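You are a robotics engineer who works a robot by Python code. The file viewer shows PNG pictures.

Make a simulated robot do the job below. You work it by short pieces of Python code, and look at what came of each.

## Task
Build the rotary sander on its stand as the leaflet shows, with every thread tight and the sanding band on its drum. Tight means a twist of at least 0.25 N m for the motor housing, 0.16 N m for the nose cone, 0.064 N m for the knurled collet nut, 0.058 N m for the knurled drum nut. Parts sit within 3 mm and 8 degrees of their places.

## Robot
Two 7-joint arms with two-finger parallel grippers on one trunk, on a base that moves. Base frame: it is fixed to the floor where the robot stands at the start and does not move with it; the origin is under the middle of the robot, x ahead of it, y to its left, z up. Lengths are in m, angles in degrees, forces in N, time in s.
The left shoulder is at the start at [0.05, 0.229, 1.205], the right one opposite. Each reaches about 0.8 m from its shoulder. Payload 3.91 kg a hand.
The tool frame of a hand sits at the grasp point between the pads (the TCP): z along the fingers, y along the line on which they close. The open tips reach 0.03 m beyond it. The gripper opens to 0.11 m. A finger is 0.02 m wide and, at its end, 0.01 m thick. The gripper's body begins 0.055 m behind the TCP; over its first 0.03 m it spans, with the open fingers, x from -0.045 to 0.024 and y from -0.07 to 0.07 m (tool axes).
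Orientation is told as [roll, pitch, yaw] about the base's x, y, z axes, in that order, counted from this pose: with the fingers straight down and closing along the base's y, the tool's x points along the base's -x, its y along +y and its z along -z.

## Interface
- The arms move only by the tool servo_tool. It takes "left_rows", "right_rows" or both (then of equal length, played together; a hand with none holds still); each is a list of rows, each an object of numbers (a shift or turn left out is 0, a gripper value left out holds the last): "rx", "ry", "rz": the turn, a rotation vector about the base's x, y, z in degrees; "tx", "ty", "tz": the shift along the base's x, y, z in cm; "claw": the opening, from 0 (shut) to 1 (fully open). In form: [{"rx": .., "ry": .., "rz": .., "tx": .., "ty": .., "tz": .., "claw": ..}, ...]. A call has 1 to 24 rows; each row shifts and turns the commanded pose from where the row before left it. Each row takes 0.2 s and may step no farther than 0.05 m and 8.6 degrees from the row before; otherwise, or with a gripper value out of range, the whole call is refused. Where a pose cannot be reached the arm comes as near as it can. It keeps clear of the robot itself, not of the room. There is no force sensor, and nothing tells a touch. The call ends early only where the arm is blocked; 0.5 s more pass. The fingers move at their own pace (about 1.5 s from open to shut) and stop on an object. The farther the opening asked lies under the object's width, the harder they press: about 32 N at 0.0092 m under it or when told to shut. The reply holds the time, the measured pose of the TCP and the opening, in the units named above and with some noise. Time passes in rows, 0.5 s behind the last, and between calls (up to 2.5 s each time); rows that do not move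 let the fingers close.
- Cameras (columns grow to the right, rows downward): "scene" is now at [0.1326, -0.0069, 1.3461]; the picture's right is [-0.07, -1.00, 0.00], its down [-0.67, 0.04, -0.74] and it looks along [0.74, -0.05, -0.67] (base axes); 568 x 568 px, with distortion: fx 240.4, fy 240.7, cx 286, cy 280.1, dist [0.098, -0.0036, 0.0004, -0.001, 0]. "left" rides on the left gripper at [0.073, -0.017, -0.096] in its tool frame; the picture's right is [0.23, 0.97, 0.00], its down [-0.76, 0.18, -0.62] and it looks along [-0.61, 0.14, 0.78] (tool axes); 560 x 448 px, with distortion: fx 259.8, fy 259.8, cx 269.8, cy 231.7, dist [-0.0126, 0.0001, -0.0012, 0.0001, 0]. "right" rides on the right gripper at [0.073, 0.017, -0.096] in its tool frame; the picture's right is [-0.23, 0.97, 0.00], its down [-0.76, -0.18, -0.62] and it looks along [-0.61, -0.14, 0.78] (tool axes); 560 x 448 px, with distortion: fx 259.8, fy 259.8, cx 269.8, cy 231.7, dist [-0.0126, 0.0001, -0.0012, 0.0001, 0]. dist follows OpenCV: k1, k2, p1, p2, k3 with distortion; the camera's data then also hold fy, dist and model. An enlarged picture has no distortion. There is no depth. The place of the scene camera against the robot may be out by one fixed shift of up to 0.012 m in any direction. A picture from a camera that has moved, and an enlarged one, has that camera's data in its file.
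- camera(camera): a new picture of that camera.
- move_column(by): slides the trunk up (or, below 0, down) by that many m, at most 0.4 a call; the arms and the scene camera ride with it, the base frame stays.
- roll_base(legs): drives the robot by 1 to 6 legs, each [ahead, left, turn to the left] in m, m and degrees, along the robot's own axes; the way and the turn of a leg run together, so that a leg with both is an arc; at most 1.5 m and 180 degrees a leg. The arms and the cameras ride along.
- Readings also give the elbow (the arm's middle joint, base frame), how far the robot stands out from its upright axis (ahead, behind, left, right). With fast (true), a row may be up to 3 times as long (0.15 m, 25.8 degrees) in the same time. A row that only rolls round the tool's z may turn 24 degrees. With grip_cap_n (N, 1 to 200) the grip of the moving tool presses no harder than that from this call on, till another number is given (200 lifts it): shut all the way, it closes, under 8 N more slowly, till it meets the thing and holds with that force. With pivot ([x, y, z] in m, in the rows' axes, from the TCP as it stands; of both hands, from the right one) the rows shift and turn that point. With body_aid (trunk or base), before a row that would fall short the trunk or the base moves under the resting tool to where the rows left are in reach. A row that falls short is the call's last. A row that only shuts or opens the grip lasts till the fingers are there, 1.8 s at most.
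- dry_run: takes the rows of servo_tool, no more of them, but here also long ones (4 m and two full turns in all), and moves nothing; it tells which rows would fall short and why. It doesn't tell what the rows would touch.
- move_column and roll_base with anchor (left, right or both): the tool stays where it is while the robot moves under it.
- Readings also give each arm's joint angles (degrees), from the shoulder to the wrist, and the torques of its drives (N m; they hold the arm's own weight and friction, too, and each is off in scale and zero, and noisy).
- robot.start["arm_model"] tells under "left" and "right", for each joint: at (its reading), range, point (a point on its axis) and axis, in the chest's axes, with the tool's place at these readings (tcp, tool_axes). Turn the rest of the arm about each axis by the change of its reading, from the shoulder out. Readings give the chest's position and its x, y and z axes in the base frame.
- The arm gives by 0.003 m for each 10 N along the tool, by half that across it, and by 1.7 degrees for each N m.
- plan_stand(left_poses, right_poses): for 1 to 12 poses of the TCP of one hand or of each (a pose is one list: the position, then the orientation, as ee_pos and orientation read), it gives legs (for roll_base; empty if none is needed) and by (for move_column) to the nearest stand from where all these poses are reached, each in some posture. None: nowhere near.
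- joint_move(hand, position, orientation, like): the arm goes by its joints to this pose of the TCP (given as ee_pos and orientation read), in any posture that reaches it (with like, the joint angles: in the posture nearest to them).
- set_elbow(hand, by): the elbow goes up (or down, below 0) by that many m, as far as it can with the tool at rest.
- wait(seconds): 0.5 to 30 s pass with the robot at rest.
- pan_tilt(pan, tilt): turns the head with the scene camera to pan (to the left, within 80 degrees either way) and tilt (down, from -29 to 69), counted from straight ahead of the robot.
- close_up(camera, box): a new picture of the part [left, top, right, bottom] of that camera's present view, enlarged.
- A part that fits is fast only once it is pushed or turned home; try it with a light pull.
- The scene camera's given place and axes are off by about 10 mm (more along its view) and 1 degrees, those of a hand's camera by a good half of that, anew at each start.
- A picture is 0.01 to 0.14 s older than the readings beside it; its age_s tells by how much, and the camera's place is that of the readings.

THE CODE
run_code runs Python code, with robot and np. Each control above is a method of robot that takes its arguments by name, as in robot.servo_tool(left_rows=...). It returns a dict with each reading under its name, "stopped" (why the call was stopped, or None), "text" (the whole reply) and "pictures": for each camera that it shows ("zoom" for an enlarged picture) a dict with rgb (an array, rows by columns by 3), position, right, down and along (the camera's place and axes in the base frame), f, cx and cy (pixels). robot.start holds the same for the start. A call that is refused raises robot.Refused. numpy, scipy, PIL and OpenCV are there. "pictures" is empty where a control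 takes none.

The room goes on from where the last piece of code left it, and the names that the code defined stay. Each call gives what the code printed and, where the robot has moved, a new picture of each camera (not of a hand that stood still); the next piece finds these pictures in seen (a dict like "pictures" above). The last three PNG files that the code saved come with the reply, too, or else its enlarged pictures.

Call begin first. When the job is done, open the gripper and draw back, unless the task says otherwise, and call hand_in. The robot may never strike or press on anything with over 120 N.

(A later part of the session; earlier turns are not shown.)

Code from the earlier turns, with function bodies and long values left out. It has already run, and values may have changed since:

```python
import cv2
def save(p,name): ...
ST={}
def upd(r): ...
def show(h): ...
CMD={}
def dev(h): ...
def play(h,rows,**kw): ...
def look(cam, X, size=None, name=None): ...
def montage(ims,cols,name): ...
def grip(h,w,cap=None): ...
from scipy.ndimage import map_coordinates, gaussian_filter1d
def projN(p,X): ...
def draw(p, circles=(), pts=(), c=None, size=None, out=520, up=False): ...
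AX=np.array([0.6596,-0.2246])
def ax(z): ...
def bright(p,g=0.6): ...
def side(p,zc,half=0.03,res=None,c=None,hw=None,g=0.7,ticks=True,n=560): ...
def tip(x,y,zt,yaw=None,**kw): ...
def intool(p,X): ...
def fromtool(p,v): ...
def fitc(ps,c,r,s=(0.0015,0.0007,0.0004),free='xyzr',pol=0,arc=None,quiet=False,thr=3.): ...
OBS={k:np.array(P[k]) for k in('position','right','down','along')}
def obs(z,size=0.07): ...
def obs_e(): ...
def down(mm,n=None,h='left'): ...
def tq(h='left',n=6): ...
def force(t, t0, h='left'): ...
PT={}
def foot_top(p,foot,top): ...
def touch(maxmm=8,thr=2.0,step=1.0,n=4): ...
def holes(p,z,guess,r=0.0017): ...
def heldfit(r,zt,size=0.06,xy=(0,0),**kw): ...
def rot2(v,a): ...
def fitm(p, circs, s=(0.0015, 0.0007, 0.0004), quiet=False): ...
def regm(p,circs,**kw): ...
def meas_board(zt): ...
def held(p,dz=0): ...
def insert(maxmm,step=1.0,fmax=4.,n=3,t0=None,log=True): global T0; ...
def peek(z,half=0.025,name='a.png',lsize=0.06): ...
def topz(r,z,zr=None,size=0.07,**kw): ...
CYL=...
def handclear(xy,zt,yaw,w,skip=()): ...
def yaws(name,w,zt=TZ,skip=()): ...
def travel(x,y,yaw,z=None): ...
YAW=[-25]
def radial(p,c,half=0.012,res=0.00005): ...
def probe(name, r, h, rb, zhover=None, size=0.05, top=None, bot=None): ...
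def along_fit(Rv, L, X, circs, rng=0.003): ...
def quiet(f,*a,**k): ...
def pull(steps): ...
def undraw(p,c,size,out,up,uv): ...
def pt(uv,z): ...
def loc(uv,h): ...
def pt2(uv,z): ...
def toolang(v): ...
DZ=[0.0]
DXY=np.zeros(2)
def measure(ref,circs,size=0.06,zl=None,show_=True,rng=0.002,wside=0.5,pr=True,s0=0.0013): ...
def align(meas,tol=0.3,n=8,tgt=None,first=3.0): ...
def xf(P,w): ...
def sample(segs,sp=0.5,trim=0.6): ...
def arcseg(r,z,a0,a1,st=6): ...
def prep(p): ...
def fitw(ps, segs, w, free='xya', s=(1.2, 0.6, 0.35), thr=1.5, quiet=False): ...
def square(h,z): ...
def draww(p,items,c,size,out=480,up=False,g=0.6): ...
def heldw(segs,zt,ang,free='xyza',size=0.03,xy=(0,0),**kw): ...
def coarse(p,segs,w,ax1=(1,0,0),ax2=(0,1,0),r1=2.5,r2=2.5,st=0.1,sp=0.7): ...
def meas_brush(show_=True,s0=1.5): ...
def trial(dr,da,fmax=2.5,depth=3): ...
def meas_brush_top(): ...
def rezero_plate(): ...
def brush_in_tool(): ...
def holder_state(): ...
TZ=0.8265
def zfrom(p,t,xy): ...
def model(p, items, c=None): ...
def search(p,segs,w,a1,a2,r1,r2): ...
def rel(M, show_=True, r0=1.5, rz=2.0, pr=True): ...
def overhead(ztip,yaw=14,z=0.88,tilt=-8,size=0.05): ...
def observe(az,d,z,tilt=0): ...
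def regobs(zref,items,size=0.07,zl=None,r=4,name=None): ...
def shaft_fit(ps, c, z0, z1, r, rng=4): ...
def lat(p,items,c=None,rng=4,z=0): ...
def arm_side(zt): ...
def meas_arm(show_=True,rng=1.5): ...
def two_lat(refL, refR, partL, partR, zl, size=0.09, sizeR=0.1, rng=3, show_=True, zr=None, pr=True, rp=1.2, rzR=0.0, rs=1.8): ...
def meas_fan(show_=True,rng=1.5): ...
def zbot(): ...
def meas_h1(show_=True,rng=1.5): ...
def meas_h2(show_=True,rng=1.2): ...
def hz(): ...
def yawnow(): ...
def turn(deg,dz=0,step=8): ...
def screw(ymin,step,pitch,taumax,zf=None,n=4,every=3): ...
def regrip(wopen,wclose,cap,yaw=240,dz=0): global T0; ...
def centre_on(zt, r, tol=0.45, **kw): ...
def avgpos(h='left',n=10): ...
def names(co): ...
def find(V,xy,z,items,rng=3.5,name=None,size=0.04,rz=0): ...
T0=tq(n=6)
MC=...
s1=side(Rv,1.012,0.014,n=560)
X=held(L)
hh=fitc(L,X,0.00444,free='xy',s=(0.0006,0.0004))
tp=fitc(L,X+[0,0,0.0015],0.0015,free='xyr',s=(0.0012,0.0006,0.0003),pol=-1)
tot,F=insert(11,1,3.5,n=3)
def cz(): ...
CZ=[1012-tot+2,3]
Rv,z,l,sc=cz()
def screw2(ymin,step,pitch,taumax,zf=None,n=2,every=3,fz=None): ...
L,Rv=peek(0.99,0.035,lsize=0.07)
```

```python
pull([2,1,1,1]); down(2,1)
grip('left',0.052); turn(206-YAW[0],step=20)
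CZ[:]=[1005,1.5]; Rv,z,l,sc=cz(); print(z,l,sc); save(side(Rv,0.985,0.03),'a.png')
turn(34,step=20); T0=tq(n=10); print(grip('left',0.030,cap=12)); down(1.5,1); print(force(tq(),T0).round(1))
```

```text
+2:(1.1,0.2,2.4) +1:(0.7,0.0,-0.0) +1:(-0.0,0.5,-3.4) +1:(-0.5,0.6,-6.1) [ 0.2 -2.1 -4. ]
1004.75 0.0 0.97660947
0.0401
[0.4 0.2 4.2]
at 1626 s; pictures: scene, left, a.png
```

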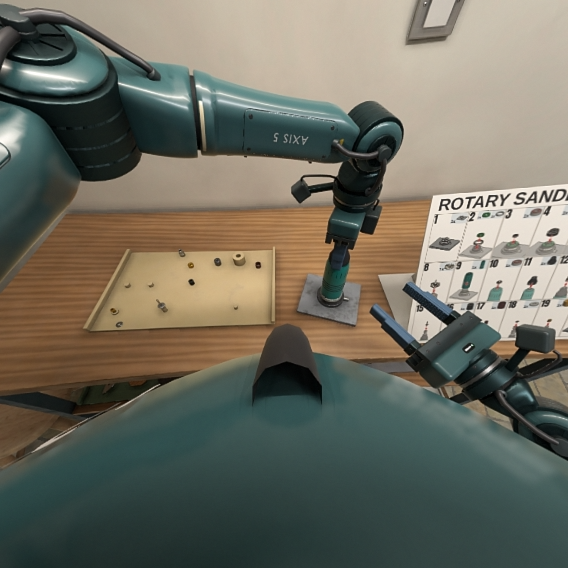

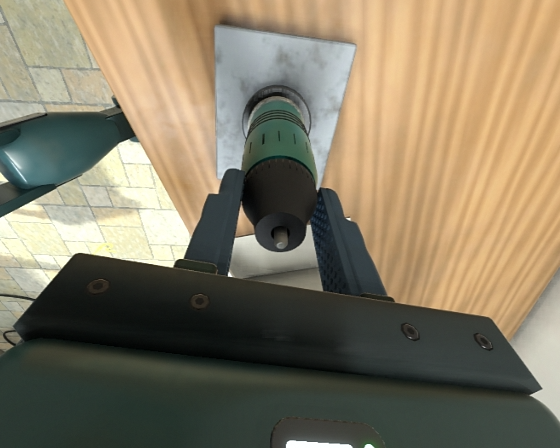

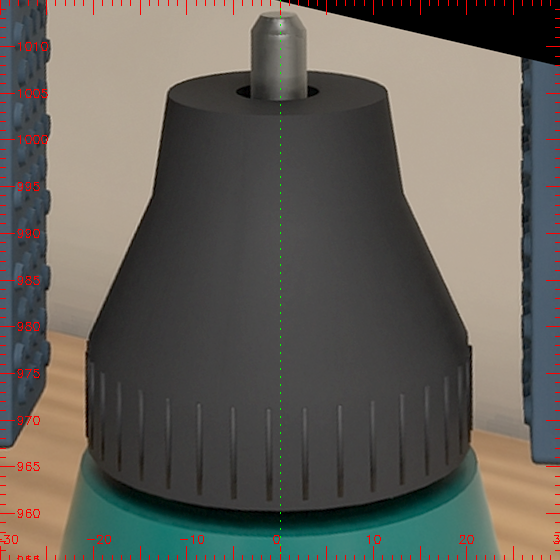

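```python
grip('left',0.05); down(-3,1); T0=tq(n=10); print(grip('left',0.030,cap=12)); down(1,1); print(force(tq(),T0).round(1))
print(screw2(-60,20,2.0,0.2))
grip('left',0.052); turn(206-YAW[0],step=20)
CZ[:]=[1003.3,1.5]; Rv,z,l,sc=cz(); print(z,l,sc); save(side(Rv,0.985,0.03),'a.png')
```

```text
0.0403
[0.4 0.1 2.3]
yaw 180  tau7 -0.04 -0.05 -0.01 F [ 0.2 -0.1  2.6]
yaw 120  tau7 -0.05 -0.04 -0.05 F [-0.1  2.7  4.4]
yaw 60  tau7 -0.03 -0.06 -0.10 F [0.5 0.6 4.1]
yaw 0  tau7 -0.07 -0.05 -0.03 F [ 1.1 -0.   4. ]
yaw -60  tau7 -0.04 -0.01 -0.03 F [0.6 0.5 4.3]
False
1003.55 -0.17500000000004254 0.98915684
at 1673 s; pictures: scene, left, a.png
```

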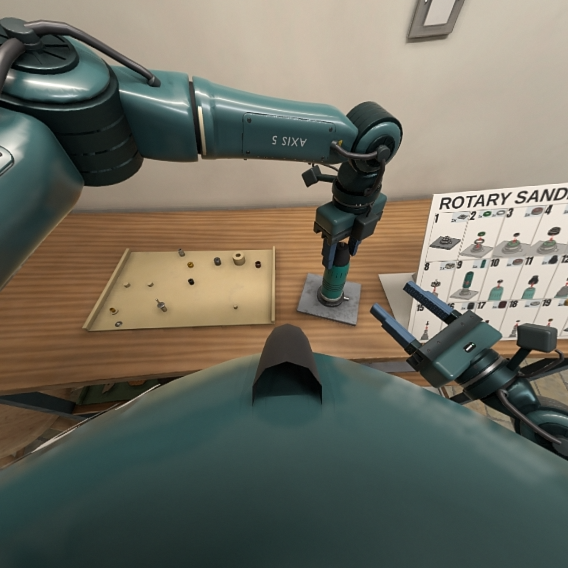

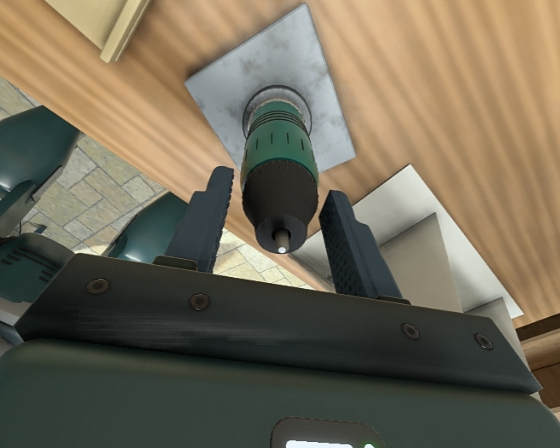

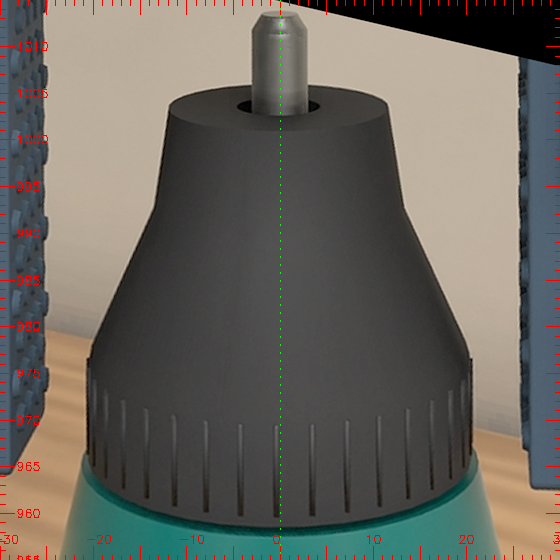

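```python
down(-3,1); turn(34,step=20); T0=tq(n=14); print(grip('left',0.030,cap=20)); down(0.5,1); print(force(tq(),T0).round(1))
hit=screw2(-40,10,2.0,0.16,every=4); print(hit)
La=look('left',ax(0.975),size=0.09)
if hit: print(screw2(-60,3,2.0,0.34,every=4,n=3))
Lb=look('left',ax(0.975),size=0.09); montage([bright(La)['rgb'],bright(Lb)['rgb']],2,'a.png')
```

```text
0.0403
[ 0.3 -0.  -0. ]
yaw 200  tau7 -0.01 -0.01 -0.01 0.03 F [-0.2 -0.   0. ]
yaw 160  tau7 -0.07 0.02 0.02 0.01 F [-0.2  0.1  2.6]
yaw 130  tau7 0.00 -0.07 -0.22 F [-0.2  0.5  2.1]
True
yaw 118  tau7 -0.20 -0.21 -0.25 -0.23 F [0.  0.4 2.6]
yaw 106  tau7 -0.24 -0.18 -0.22 -0.31 F [-0.2 -0.2  0.4]
yaw 103  tau7 -0.38 F [-0.2  0.1 -0.5]
True
at 1707 s; pictures: scene, left, a.png
```

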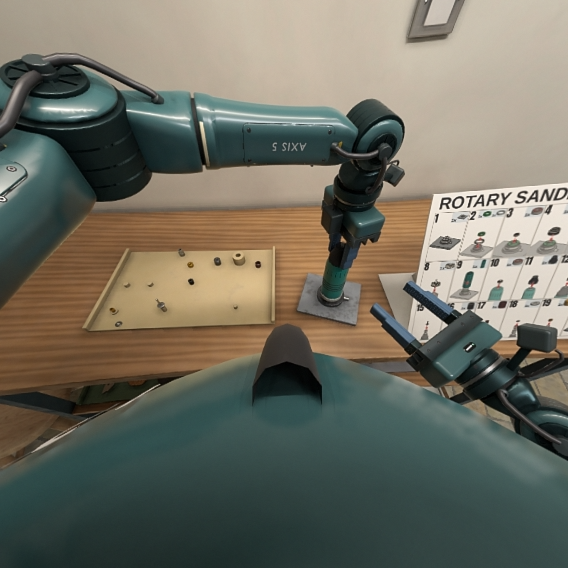

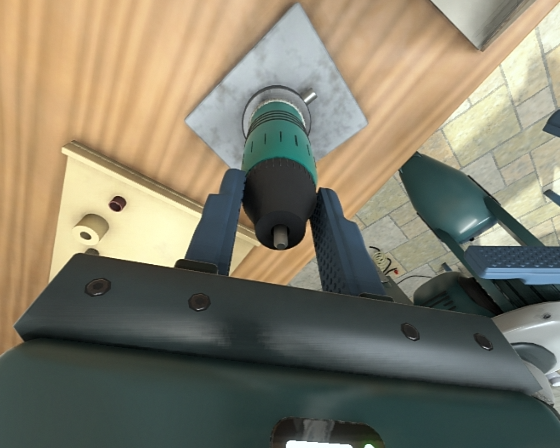

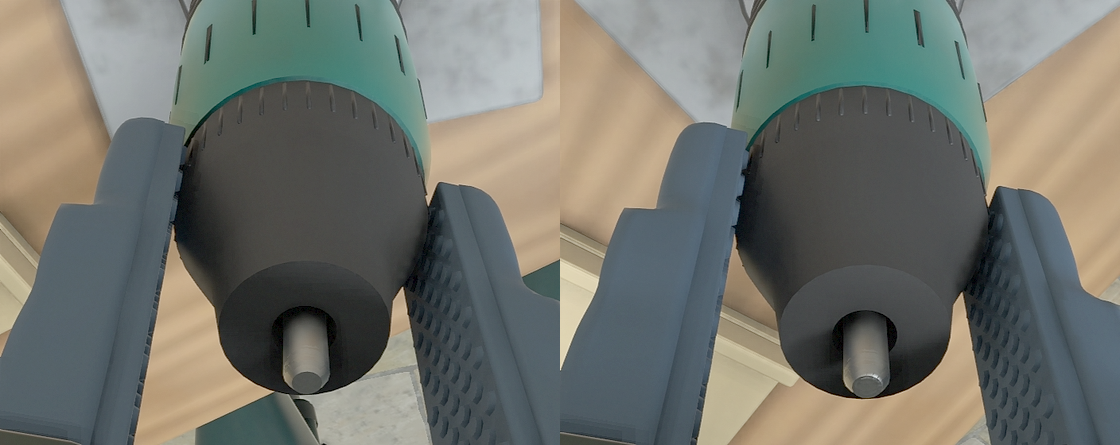

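```python
def unroll(p,r,z0,z1,span=60,da=0.1,dz=0.1,c=None):
    c=AX if c is None else c; d=p['position'][:2]-c; az=np.degrees(np.arctan2(d[1],d[0]))
    A=az+np.arange(-span,span,da); Z=np.arange(z1,z0,-dz)
    X=np.stack(np.broadcast_arrays(c[0]+r/1000*np.cos(np.radians(A))[None],c[1]+r/1000*np.sin(np.radians(A))[None],Z[:,None]/1000),-1)
    uv=projN(p,X).astype(np.float32); return A,cv2.remap(p['rgb'],uv[...,0],uv[...,1],cv2.INTER_CUBIC)
from scipy.signal import find_peaks
def marks(p,r,z0,z1,span=50,c=None,sign=-1,prom=3,dist=50):
    A,im=unroll(p,r,z0,z1,span,c=c); g=im.astype(float).mean(2); g=g[g.sum(1)>0].mean(0); g=sign*(gaussian_filter1d(g,3)-gaussian_filter1d(g,25))
    k,_=find_peaks(g,prominence=prom,distance=dist); return (A[k]%360).round(1)
for nm,p in (('La',La),('Lb',Lb)):
    f=fitc(p,ax(1.003),0.01169,free='xy',s=(0.002,0.001,0.0005),quiet=True); print(nm,(f*1000).round(2))
    print(' slots',marks(p,24,935,942,c=f[:2],dist=150)); print(' knurl',marks(p,20.5,969,974,c=f[:2],sign=1,prom=1))
print('before, observer'); Rn=look('right',ax(0.95),size=0.09); Rn.update({k:v.copy() for k,v in OBS.items()})
print(marks(Rv,24,940,946,dist=150),marks(Rn,24,940,946,dist=150))
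montage([side(Rv,0.96,0.03,n=480),side(Rn,0.96,0.03,n=480)],2,'a.png')
```

```text
La [ 659.44 -222.5  1003.     11.69]
 slots [277.3 297.2 320.1 343.1   6.8]
 knurl [279.  289.6 299.9 310.2 320.8 331.4 339.7 350.    0.4  10.9]
Lb [ 658.81 -224.48 1003.     11.69]
 slots [253.6 278.1 299.4 322.2 348.5]
 knurl [268.2 273.5 282.5 291.9 301.8 312.  323.4 334.6 343.5 348.8]
before, observer
code174:8: RuntimeWarning: Mean of empty slice.
  A,im=unroll(p,r,z0,z1,span,c=c); g=im.astype(float).mean(2); g=g[g.sum(1)>0].mean(0); g=sign*(gaussian_filter1d(g,3)-gaussian_filter1d(g,25))
numpy/_core/_methods.py:136: RuntimeWarning: invalid value encountered in divide
  ret = um.true_divide(
[] [181.8 203.9 226.1 248.5]
at 1707 s; pictures: a.png
```

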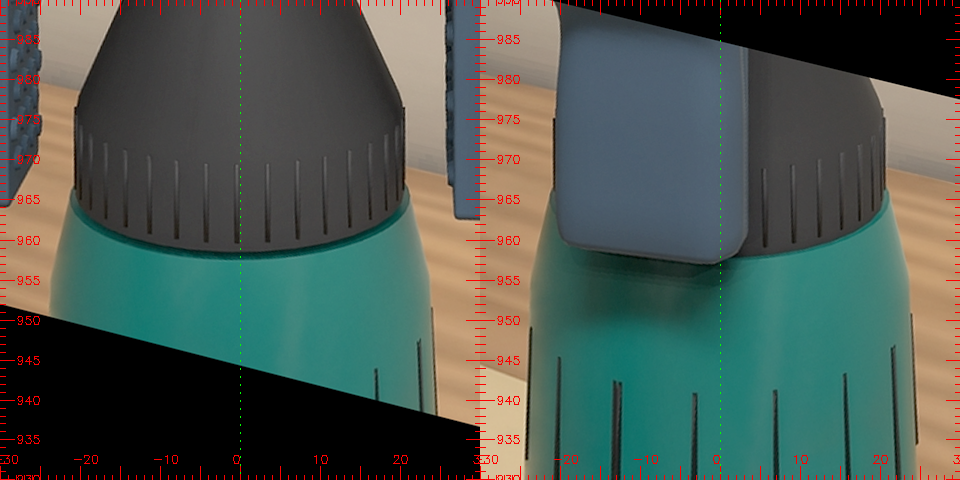

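```python
def phase(p,r,z0,z1,N,a0=-40,a1=40,c=None):
    A,im=unroll(p,r,z0,z1,60,c=c); g=im.astype(float).mean(2).mean(0); g=g-gaussian_filter1d(g,3600/N/2); az=A[len(A)//2]
    m=(A-az>=a0)&(A-az<=a1); wn=np.hanning(m.sum()); return np.degrees(np.angle(np.sum(g[m]*wn*np.exp(1j*N*np.radians(A[m])))))/N
def phases():
    Rn=look('right',ax(0.955),size=0.09); Rn.update({k:v.copy() for k,v in OBS.items()})
    return np.array([phase(Rn,24,940,946,16,-45,45),phase(Rn,20.5,967.5,972,36,12,52)]),Rn
ph,Rn=phases(); print('start',ph.round(2),(tq(n=6)[6]-T0[6]).round(2))
for i in range(5):
    turn(-2); ts=[ST['left_joint torques'][6]-T0[6]]+[tq(n=1)[6]-T0[6] for _ in range(4)]
    ph,Rn=phases(); print(YAW[0],np.round(ts,2),ph.round(2),dev('left')[5].round(1))
    if np.mean(ts[:3])<-0.45: break
Rg=look('right',ax(0.86),size=0.1); save(Rg,'a.png')
```

```text
start [-9.73  0.09] -0.18
101 [-0.4  -0.36 -0.31 -0.18 -0.24] [-10.79  -0.98] -0.2
99 [-0.36 -0.3  -0.3  -0.26 -0.2 ] [-11.17  -1.19] -0.3
97 [-0.4  -0.4  -0.36 -0.24 -0.24] [10.44 -2.08] -0.1
95 [-0.34 -0.31 -0.3  -0.28 -0.2 ] [ 9.97 -2.41] -0.3
93 [-0.43 -0.38 -0.3  -0.24 -0.28] [ 9.52 -2.79] 0.1
at 1717 s; pictures: scene, left, a.png
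```

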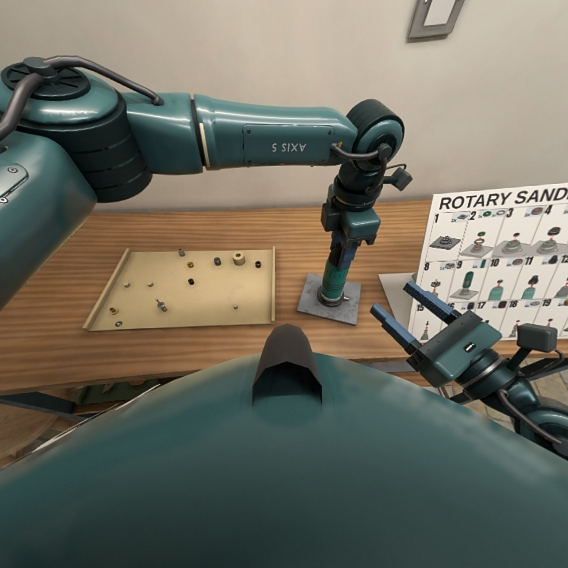

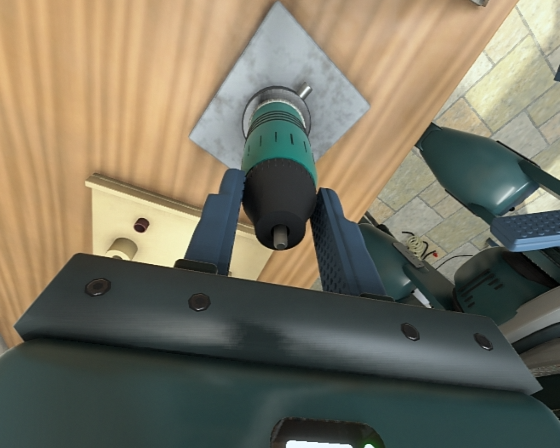

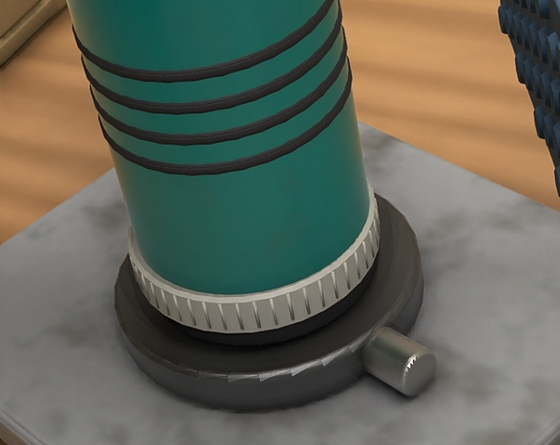

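```python
def ringph():
    Rg=look('right',ax(0.855),size=0.09); Rg.update({k:v.copy() for k,v in OBS.items()}); return Rg
Rg0=ringph(); ph,Rn=phases(); print('held',ph.round(2),(tq(n=4)[6]-T0[6]).round(2))
grip('left',0.052); ph,Rn1=phases(); print('open',ph.round(2),(tq(n=6)[6]-T0[6]).round(2))
upd(robot.wait(seconds=10)); ph,Rn2=phases(); print('10 s',ph.round(2))
Rg1=ringph()
print(marks(Rg0,26.3,849,855,sign=-1,dist=30)); print(marks(Rg1,26.3,849,855,sign=-1,dist=30))
montage([side(Rg0,0.85,0.036,n=560),side(Rg1,0.85,0.036,n=560)],2,'a.png')
```

```text
held [ 9.52 -2.8 ] -0.17
open [ 8.96 -3.34] -0.0
10 s [ 9.05 -3.24]
[168.  175.3 182.7 189.1 196.6 204.  212.1 219.9 227.2 234.5 241.1 248.5 256.1]
[167.7 175.  182.4 188.8 196.3 203.8 211.5 219.6 226.9 234.3 240.9 248.2 255.7]
at 1730 s; pictures: scene, left, a.png
```

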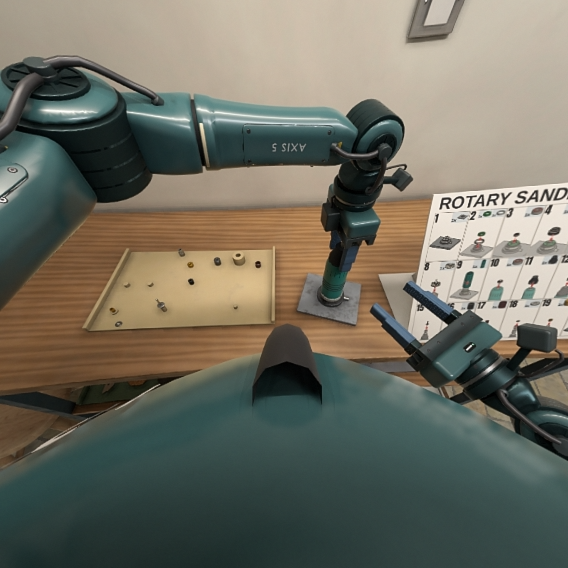

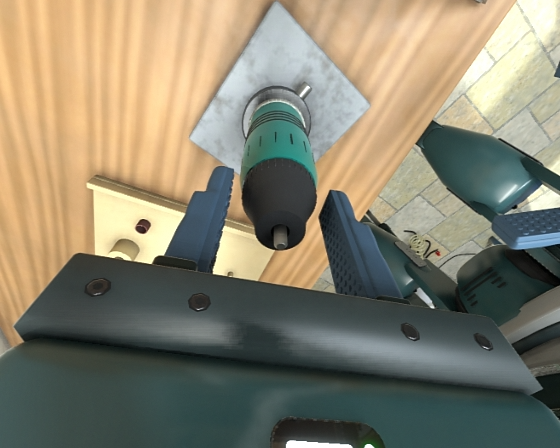

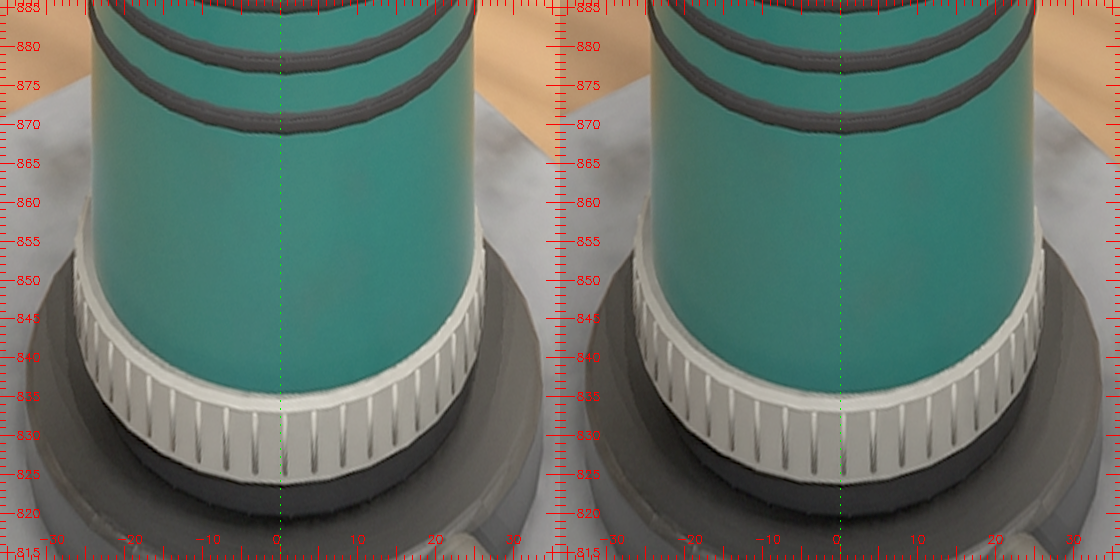

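```python
grip('left',0.062); turn(206-YAW[0],step=20); down(32,4); print(CMD['left'][0],dev('left').round(1))
def ph3():
    Rn=look('right',ax(0.90),size=0.2); Rn.update({k:v.copy() for k,v in OBS.items()})
    Rg=ringph(); Rk=look('right',ax(0.955),size=0.09); Rk.update({k:v.copy() for k,v in OBS.items()})
    return np.array([phase(Rk,24,940,946,16,-42,42),phase(Rk,20.5,967.5,972,36,-30,30),phase(Rg,26.3,849,855,48,-40,40)]),Rk
turn(-2); turn(-2); T0=tq(n=14); print(ph3()[0].round(2))
print(grip('left',0.036,cap=30)); print(force(tq(),T0).round(1)); ph,Rk=ph3(); print(ph.round(2))
for i in range(8):
    turn(-2); ts=[ST['left_joint torques'][6]-T0[6]]+[tq(n=1)[6]-T0[6] for _ in range(3)]
    ph,Rk=ph3(); print(YAW[0],np.round(ts,2),ph.round(2),dev('left')[5].round(1))
    if np.mean(ts[:3])<-0.6: break
save(side(Rk,0.955,0.036),'a.png')
```

```text
[ 0.6609 -0.2232  0.9699] [-0.7 -1.1 -2.3 -0.2  0.2 -0.8]
[ 9.04 -2.98 -2.08]
0.046
[ 0.6 -1.2  0.4]
[ 8.82 -3.26 -2.26]
200 [-0.66 -0.68 -0.6  -0.55] [ 8.62 -3.37 -2.37] 0.4
at 1743 s; pictures: scene, left, a.png
```

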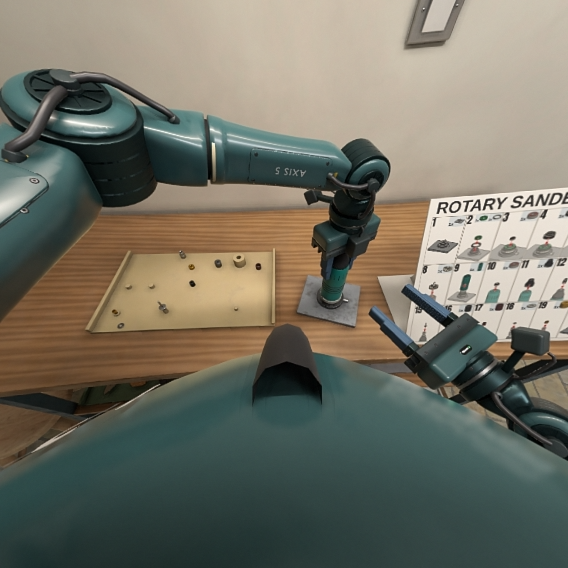

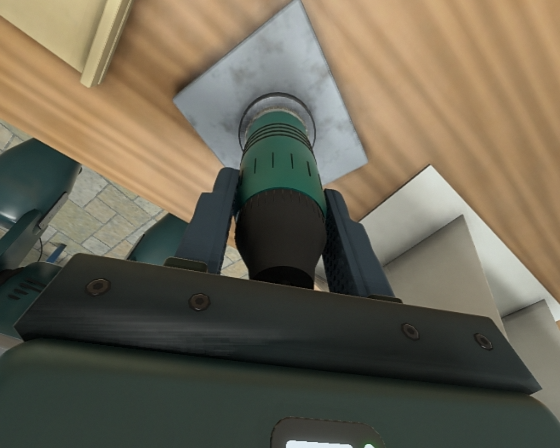

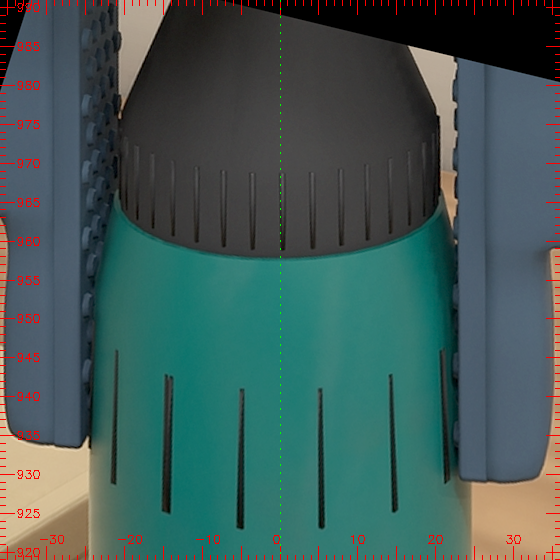

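```python
turn(1); grip('left',0.065); print(ph3()[0].round(2))
play('left',[dict(tz=2.5)]*4); print(dev('left').round(1)); grip('left',0.03,cap=200)
yaws('nose',0.030)
x,y=PT['nose'][:2]; travel(x,y,26); tip(x,y,0.875); show('left'); print(dev('left').round(1))
V=look('left',np.r_[x,y,0.838],size=0.06); save(draw(bright(V),c=np.r_[x,y,0.838],size=0.045,up=True,out=640),'a.png')
```

```text
[ 8.5  -3.45 -2.41]
[-1.4 -2.2 -3.  -0.3  0.1 -0.7]
nose -30:20dnut -15:26dnut 0:33dnut 15:39dnut 30:42dnut 45:38dnut 60:32dnut 75:24dnut 90:19dnut 105:19dnut 120:20dnut 135:18dnut 150:20dnut 165:26dnut 180:33dnut 195:39dnut 210:42dnut 225:38dnut 240:32dnut 255:24dnut 270:19dnut
left [0.8681, 0.1516, 0.9028] [-0.1, -0.1, 25.5] w 0.03 q [80.7, 33.7, -95.9, 54.5, -90.0, 76.4, -125.3] t 1755.1
[-0.9  0.8 -2.2 -0.  -0.1 -0.5]
at 1755 s; pictures: scene, left, a.png
```

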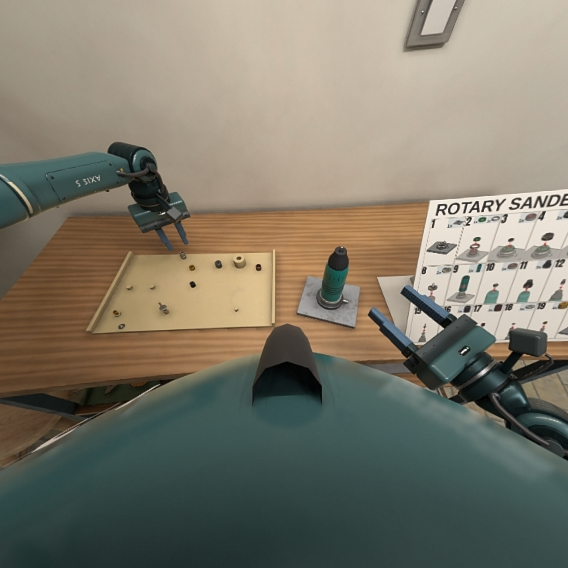

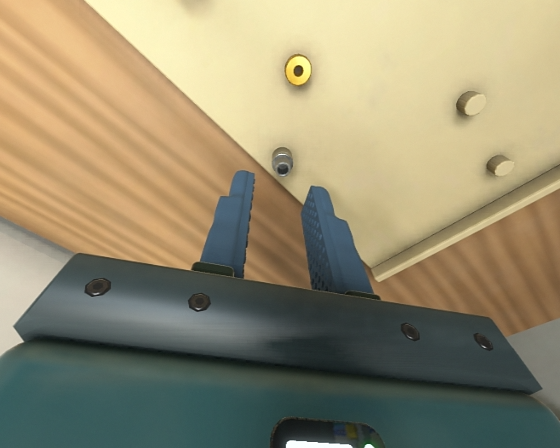

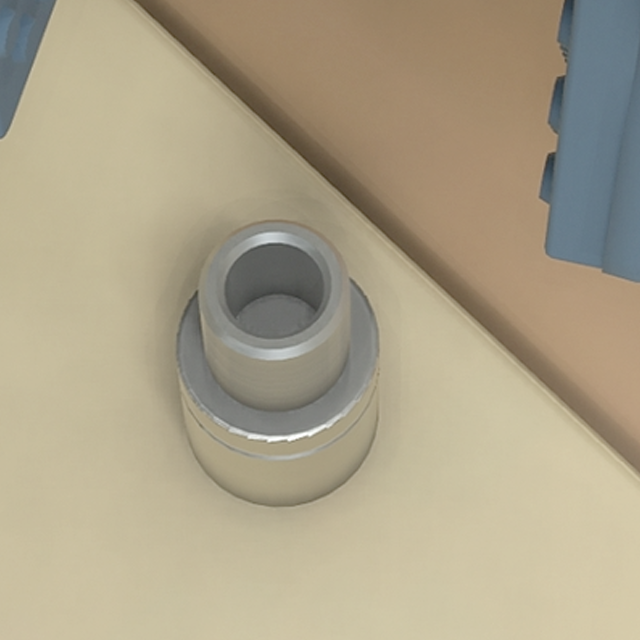

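```python
CMD['left'][0][2]-=0.0033; CMD['left'][0][:2]+=[-0.001,0]
V=look('left',np.r_[x,y,0.838],size=0.06)
w=find(V,(x,y),826.5,[('a',0,7,-80,80),('s',1,10,7)],rng=4,name='b.png',size=0.045)
x,y=w[:2]/1000; PT['nose'][:2]=x,y
tip(x,y,TZ+0.005); F=touch(thr=1.5); zc=CMD['left'][0][2]-0.03+F[2]*0.00042
V=look('left',np.r_[x,y,TZ+0.01],size=0.045); zt=fromtool(V,[0,0,0.03])[2]; print(zc,zt)
w=find(V,(x,y),zt*1000,[('a',0,7,-80,80),('s',1,10,7)],rng=2.5)
b=fitc(V,w[:3]/1000,0.007,free='xyr',s=(0.0008,0.0004),arc=(-80,80))
montage([draw(bright(V),[b],c=np.r_[b[:2],zt+0.01],size=0.035,up=True,out=560),side(V,zt+0.01,0.0175,c=b[:2])],2,'a.png')
```

```text
found [867.71 154.63 826.5 ] sc 0.51
touch after 6.0 F [0.3 0.5 2.4] tip z cmd 825.5
0.8265174448152156 0.825500024102582
found [868.14 153.18 825.5 ] sc 0.82
circle [867.04 153.62 825.5    6.59] n 31 inl 24 mad 0.06
at 1768 s; pictures: scene, left, b.png, a.png
```

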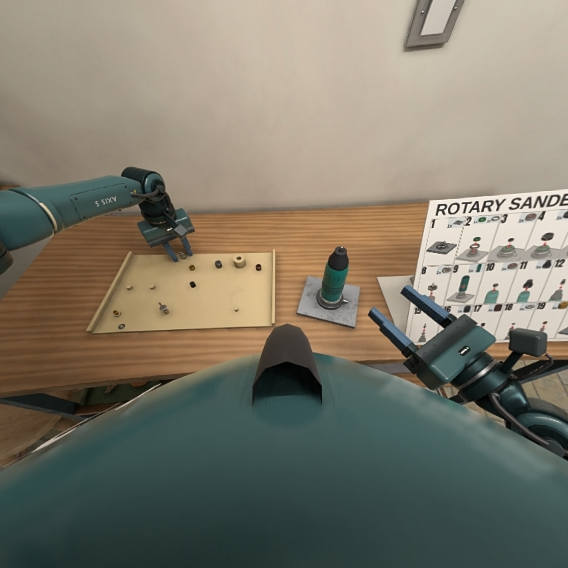

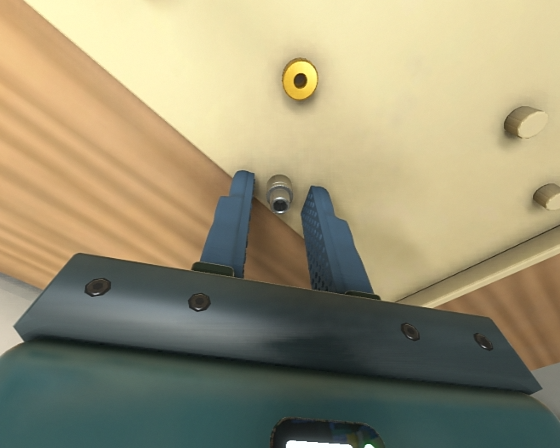

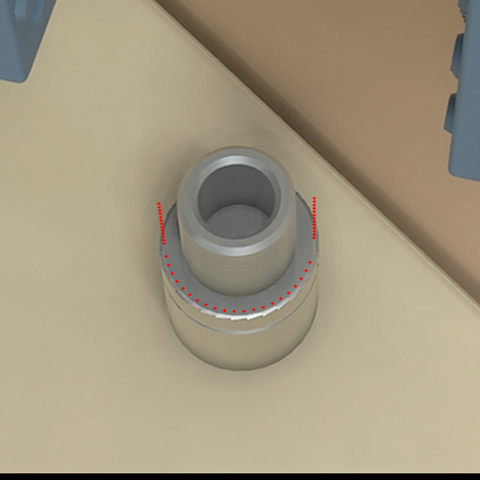

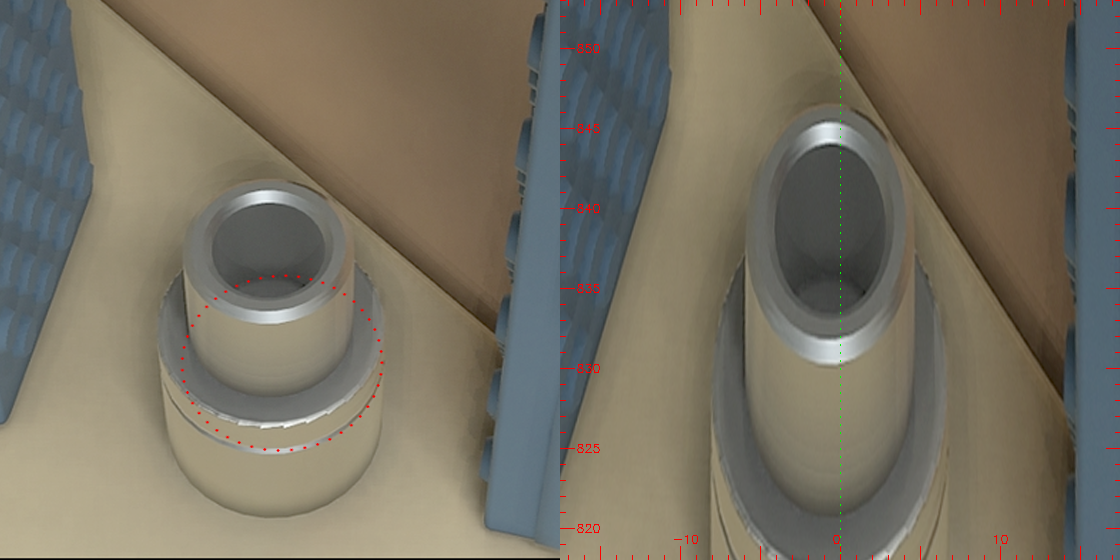

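```python
d_=V['position'][:2]-b[:2]; d_/=np.linalg.norm(d_); e_=np.array([-d_[1],d_[0]])
b=fitc(V,np.r_[b[:2]+d_*0.0043-e_*0.0005,zt],0.0072,free='xyr',s=(0.0012,0.0006,0.0004),arc=(-80,80),thr=2)
def zscan(V,xy,z0,z1,r0,r1,arc=(-180,180)):
    best=[]
    for r in np.arange(r0,r1+1e-6,0.05):
        w,sc=coarse(V,model(V,[('a',0,r,*arc)],xy),np.r_[np.array(xy[:2])*1000,(z0+z1)/2,0],(0,0,1),(1,0,0),(z1-z0)/2,0.0,0.05,0.4); best.append((sc,r,w[2]))
    sc,r,z=max(best); return round(z,2),round(r,2),round(float(sc),2)
z0=zt*1000
for nm,aa in dict(bore=(z0+17,z0+24,3.2,3.8),top=(z0+16,z0+24,4.9,5.5),step=(z0+9,z0+14,6.6,7.4,(-110,110))).items():
    z,r,sc=zscan(V,b[:2],*aa); print(nm,round(z-z0,2),r,sc)
montage([draw(bright(V),[b],c=np.r_[b[:2],zt+0.01],size=0.035,up=True,out=560),side(V,zt+0.01,0.0225,c=b[:2])],2,'a.png')
```

```text
circle [863.37 151.18 825.5    6.93] n 40 inl 38 mad 0.009
bore 20.15 3.3 1.72
top 20.2 4.95 1.11
step 11.65 6.9 1.25
at 1768 s; pictures: a.png
```

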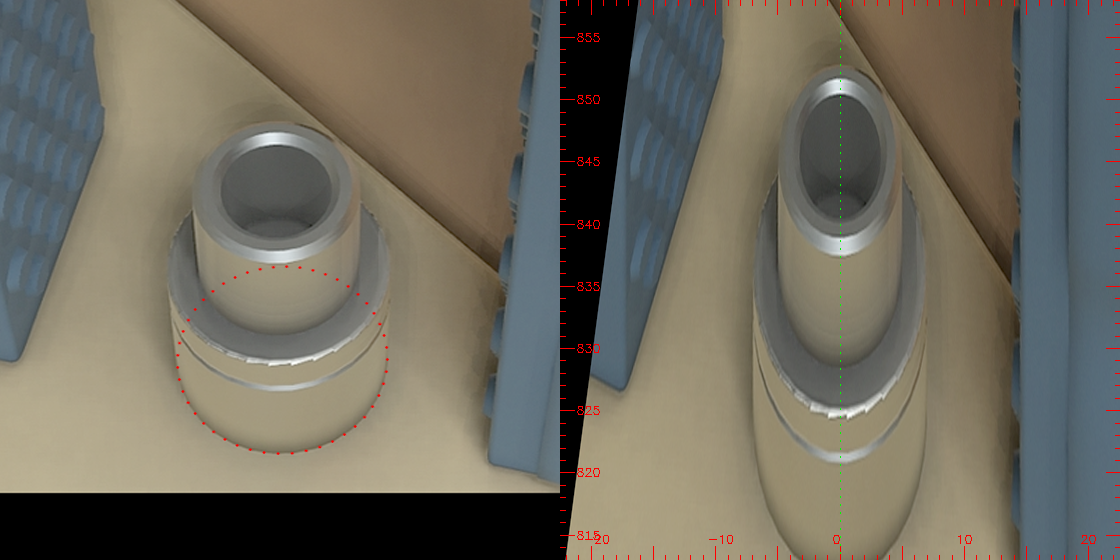

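```python
x,y=b[:2]; tip(x,y,zc+0.0025); T0=tq(n=6); print(grip('left',0.006,cap=12)); print(force(tq(),T0).round(1))
pull([3,7,15])
p_,f,v=heldfit(0.0033,0.0325-0.02015,size=0.04,s=(0.001,0.0005,0.0003))
g_=fitc(p_,f[:3]-[0,0,0.02015],0.00693,free='xy',s=(0.001,0.0005),arc=(-60,60),thr=2); print(intool(p_,g_[:3])*1000)
save(draw(bright(p_),[f,g_],c=f[:3]-[0,0,0.008],size=0.035,up=True),'a.png')
```

```text
0.0132
[ 0.  -0.  -0.5]
+3:(0.1,-0.0,-0.5) +7:(0.0,0.1,-0.4) +15:(-0.2,-0.1,-0.1) [0.9 0.4 0.9]
circle [861.11 148.46 877.67   3.3 ] n 79 inl 46 mad 0.08
in tool [ 3.24 -1.46  6.34] w 0.0132
circle [861.55 149.1  857.52   6.93] n 25 inl 21 mad 0.028
[ 2.6349 -1.0366 26.4934]
at 1788 s; pictures: scene, left, a.png
```

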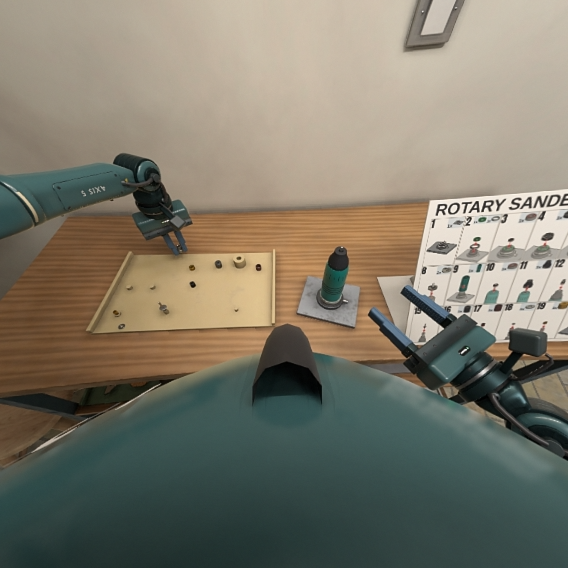

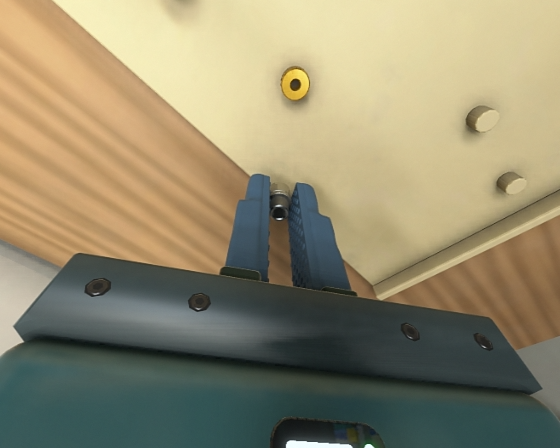

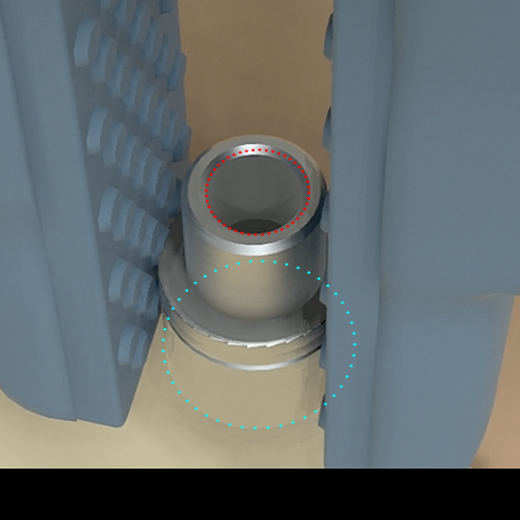

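```python
CYL.pop('nose')
NOSE=[('a',0,3.3,-180,180),('a',0,4.95,100,260),('a',-8.5,6.9,-50,50)]
X=fromtool(p_,[0,0,0.0325-0.02015]); w=find(p_,X[:2],X[2]*1000,NOSE,rng=1.5,name='b.png',size=0.03); HELD=intool(p_,w[:3]/1000); print(HELD*1000)
travel(AX[0],AX[1],26); tip(AX[0],AX[1],1.024); show('left'); print(dev('left').round(1))
Rv=obs(1.0,0.06); z,r,sc=zscan(Rv,AX,1000,1005,11.5,11.9); print(z,r,sc)
peek(1.02,0.025,lsize=0.05)
```

```text
found [863.97 151.23 871.67] sc 1.33
[-0.5173 -0.1934 12.352 ]
left [0.6599, -0.2252, 1.0551] [-0.1, 0.0, 25.3] w 0.0132 q [98.3, -4.8, -93.4, 72.9, -81.0, 88.5, -69.4] t 1793.6
[ 0.3 -0.6  1.1 -0.1 -0.  -0.7]
1002.9 11.85 1.28
at 1794 s; pictures: scene, left, b.png, a.png
```

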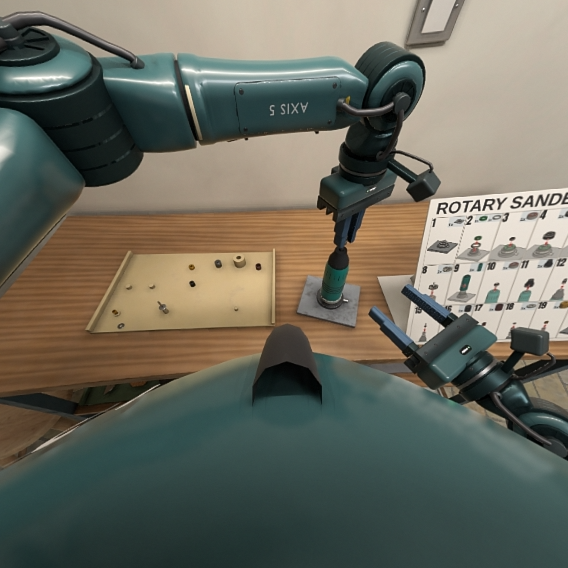

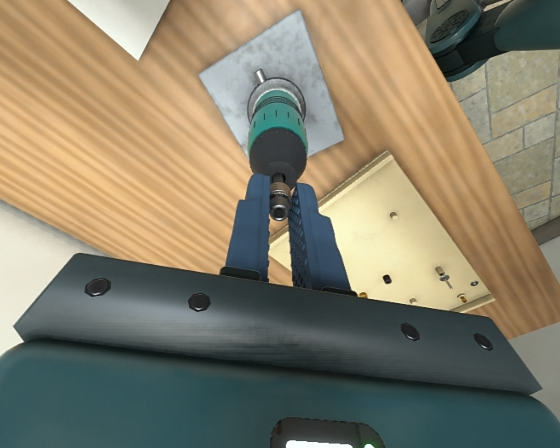

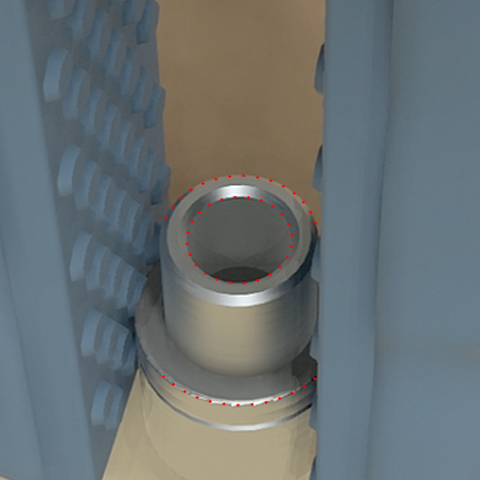

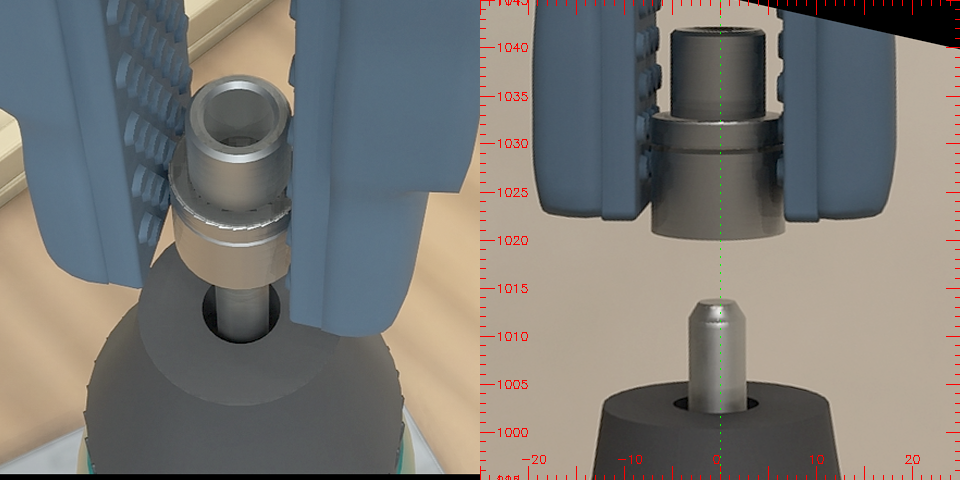

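```python
ZC=1002.9
CT=[('a',0,11.8,-180,180),('a',0,4.44,-100,100)]
Rv=regobs(ZC,CT+[('s',1,7.5,2.95)],size=0.06,zl=1005,r=2)
MN=dict(zref=ZC,refL=[('a',0,11.72,-70,70),('a',0,4.44,-100,100)],refR=CT+[('s',1,7.5,2.95)],
        partL=NOSE,partR=[('a',-20.15,6.95,-80,80),('s',-7.5,-1,4.97),('s',-20,-18.5,6.95),('a',0.55,4.5,120,240)],size=0.055,sizeR=0.085,dzv=-20.15,dlook=10)
DXY[:]=[0.0003,-0.0006]; DZ[0]=-0.0005
Y,L,Rv=rel(MN,r0=2,rz=2)
```

```text
observer shift [-0.18  0.3   0.05] sc 1.64
z 1041.07 off [-0.   -0.27] side-left -0.30 in hand [-0.  0.] hand err [-0.4 -0.5 -0.6] obs [ 0. -0.  0.] sc 1.3 1.7 1.7 2.2
at 1794 s; pictures: a.png
```

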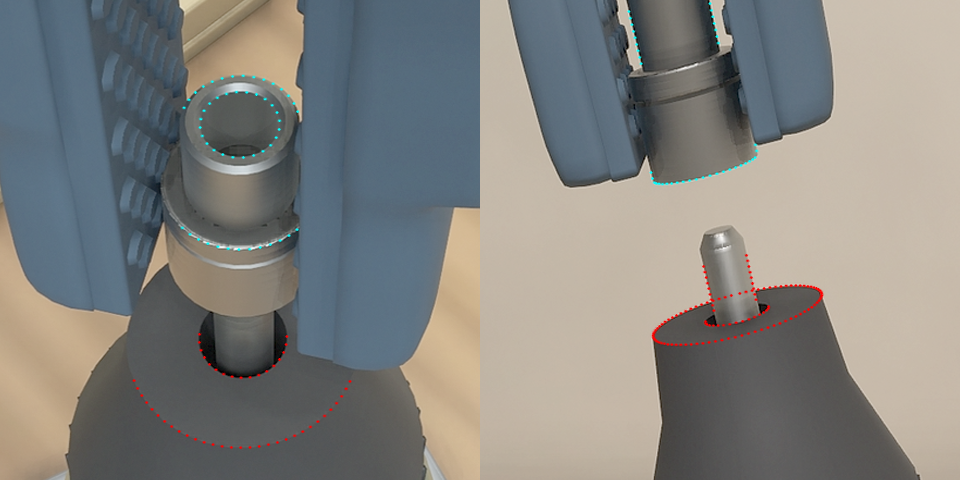

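```python
play('left',[dict(ty=0.02,tz=-0.25),dict(tz=-0.25)])
Y,L,Rv=align(lambda:rel(MN,r0=1.2,rz=1.5,show_=False),tol=0.35,n=3)
tot,F=insert(16,1,4.0,n=2)
peek(1.015,0.025,lsize=0.05)
```

```text
z 1036.80 off [ 0.02 -0.29] side-left -0.28 in hand [-0.1  0. ] hand err [-0.4 -0.7  0.2] obs [ 0.1 -0.2 -0.1] sc 1.2 1.6 1.7 2.2
1:(-0.2,0.2,-0.2) 2:(0.0,0.1,0.0) 3:(0.0,-0.2,-0.1) 4:(0.0,0.1,-0.1) 5:(0.0,0.1,-0.3) 6:(-0.1,0.1,0.5) 7:(0.1,0.1,0.2) 8:(0.0,0.0,-0.9) 9:(0.2,-0.1,-0.8) 10:(0.3,-0.1,-0.4) 11:(0.2,-0.0,-0.0) 12:(-0.1,0.1,0.3) 13:(-0.3,0.2,2.7) 14:(-0.2,0.1,3.9) 15:(0.1,0.1,6.4)
tip z cmd 1004.0 dev [1.  0.5 5. ]
at 1828 s; pictures: scene, right, left, a.png
```

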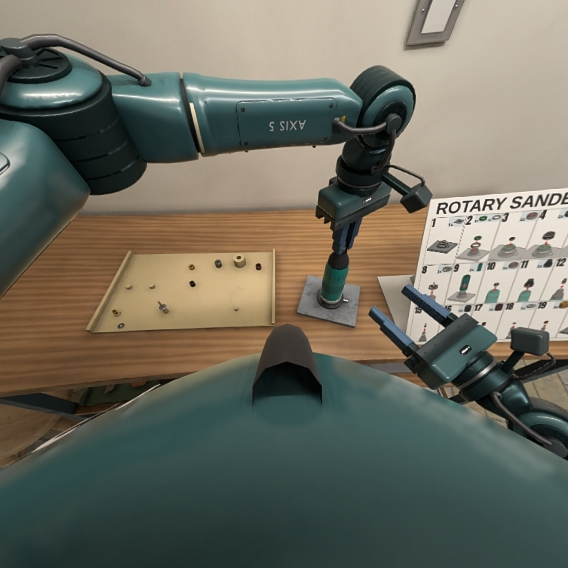

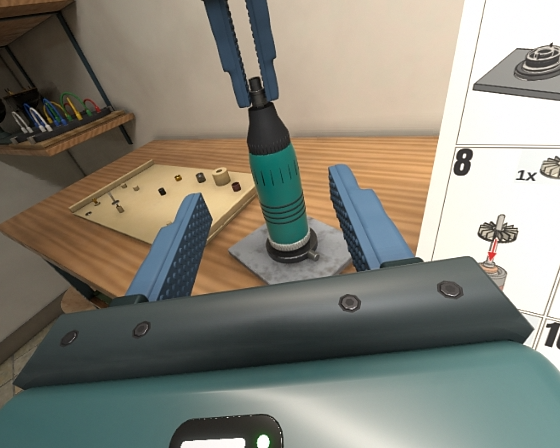

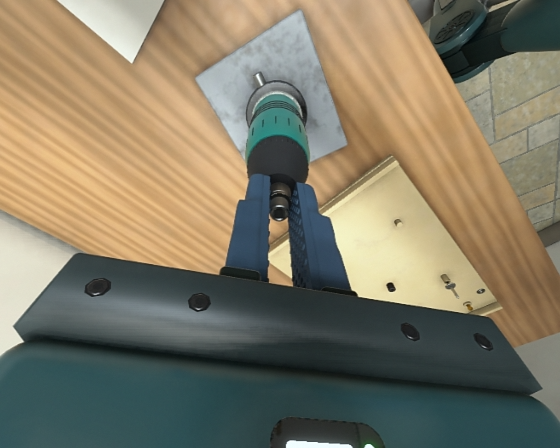

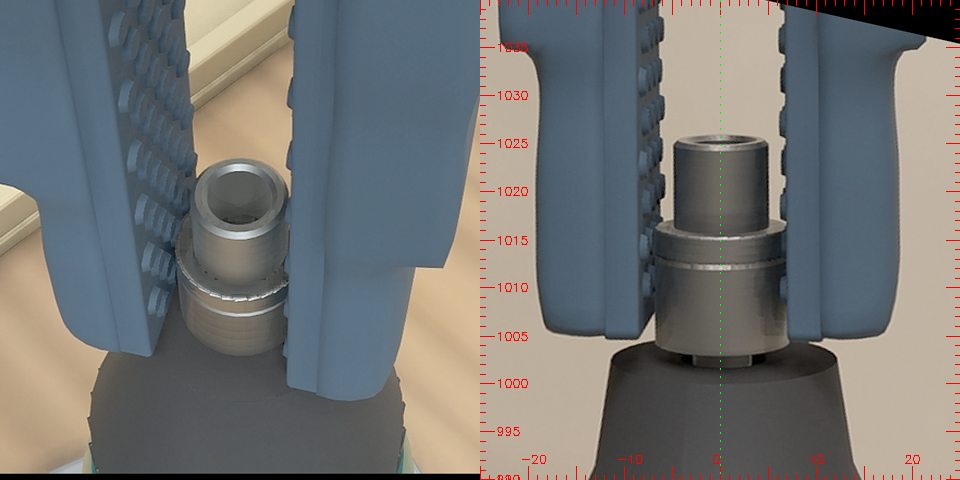

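```python
def nz():
    Rv=obs(1.012,0.06); W=np.r_[AX*1000,ZC,0]; wr,s=search(Rv,model(Rv,[('a',0,11.8,-80,80)]),W,obs_e(),(0,0,1),1,1)
    w,sc=search(Rv,model(Rv,[('a',0,4.5,120,240),('s',-7.5,-1,4.97),('a',-20.7,6.95,-70,70)]),np.r_[AX*1000,1026,0],obs_e(),(0,0,1),1,3.5); return round(w[2]-wr[2]+ZC,2)
print(nz(), grip('left',0.0,cap=25))
tot,F=insert(4,1,13,n=2,t0=T0); print(nz())
pull([3,2,1,1]); print(nz()); pull([1,1]); print(nz())
```

```text
1025.4 0.0129
1:(-0.4,0.6,8.0) 2:(-0.0,0.4,9.6) 3:(-0.0,0.2,11.9) 4:(-0.0,0.2,14.0)
tip z cmd 1000.0 dev [ 1.2 -0.2  8.4]
1025.45
+3:(-0.1,0.3,8.0) +2:(0.0,-0.2,4.2) +1:(0.2,-0.4,2.3) +1:(0.2,-0.2,0.0) [1.5 0.2 1.4]
1025.55
+1:(0.0,0.1,-2.0) +1:(0.0,0.2,-2.1) [ 1.1 -0.3  0.3]
1027.38
at 1843 s; pictures: scene, right, 4865_zoom.png, 4886_zoom.png, 4897_zoom.png
```

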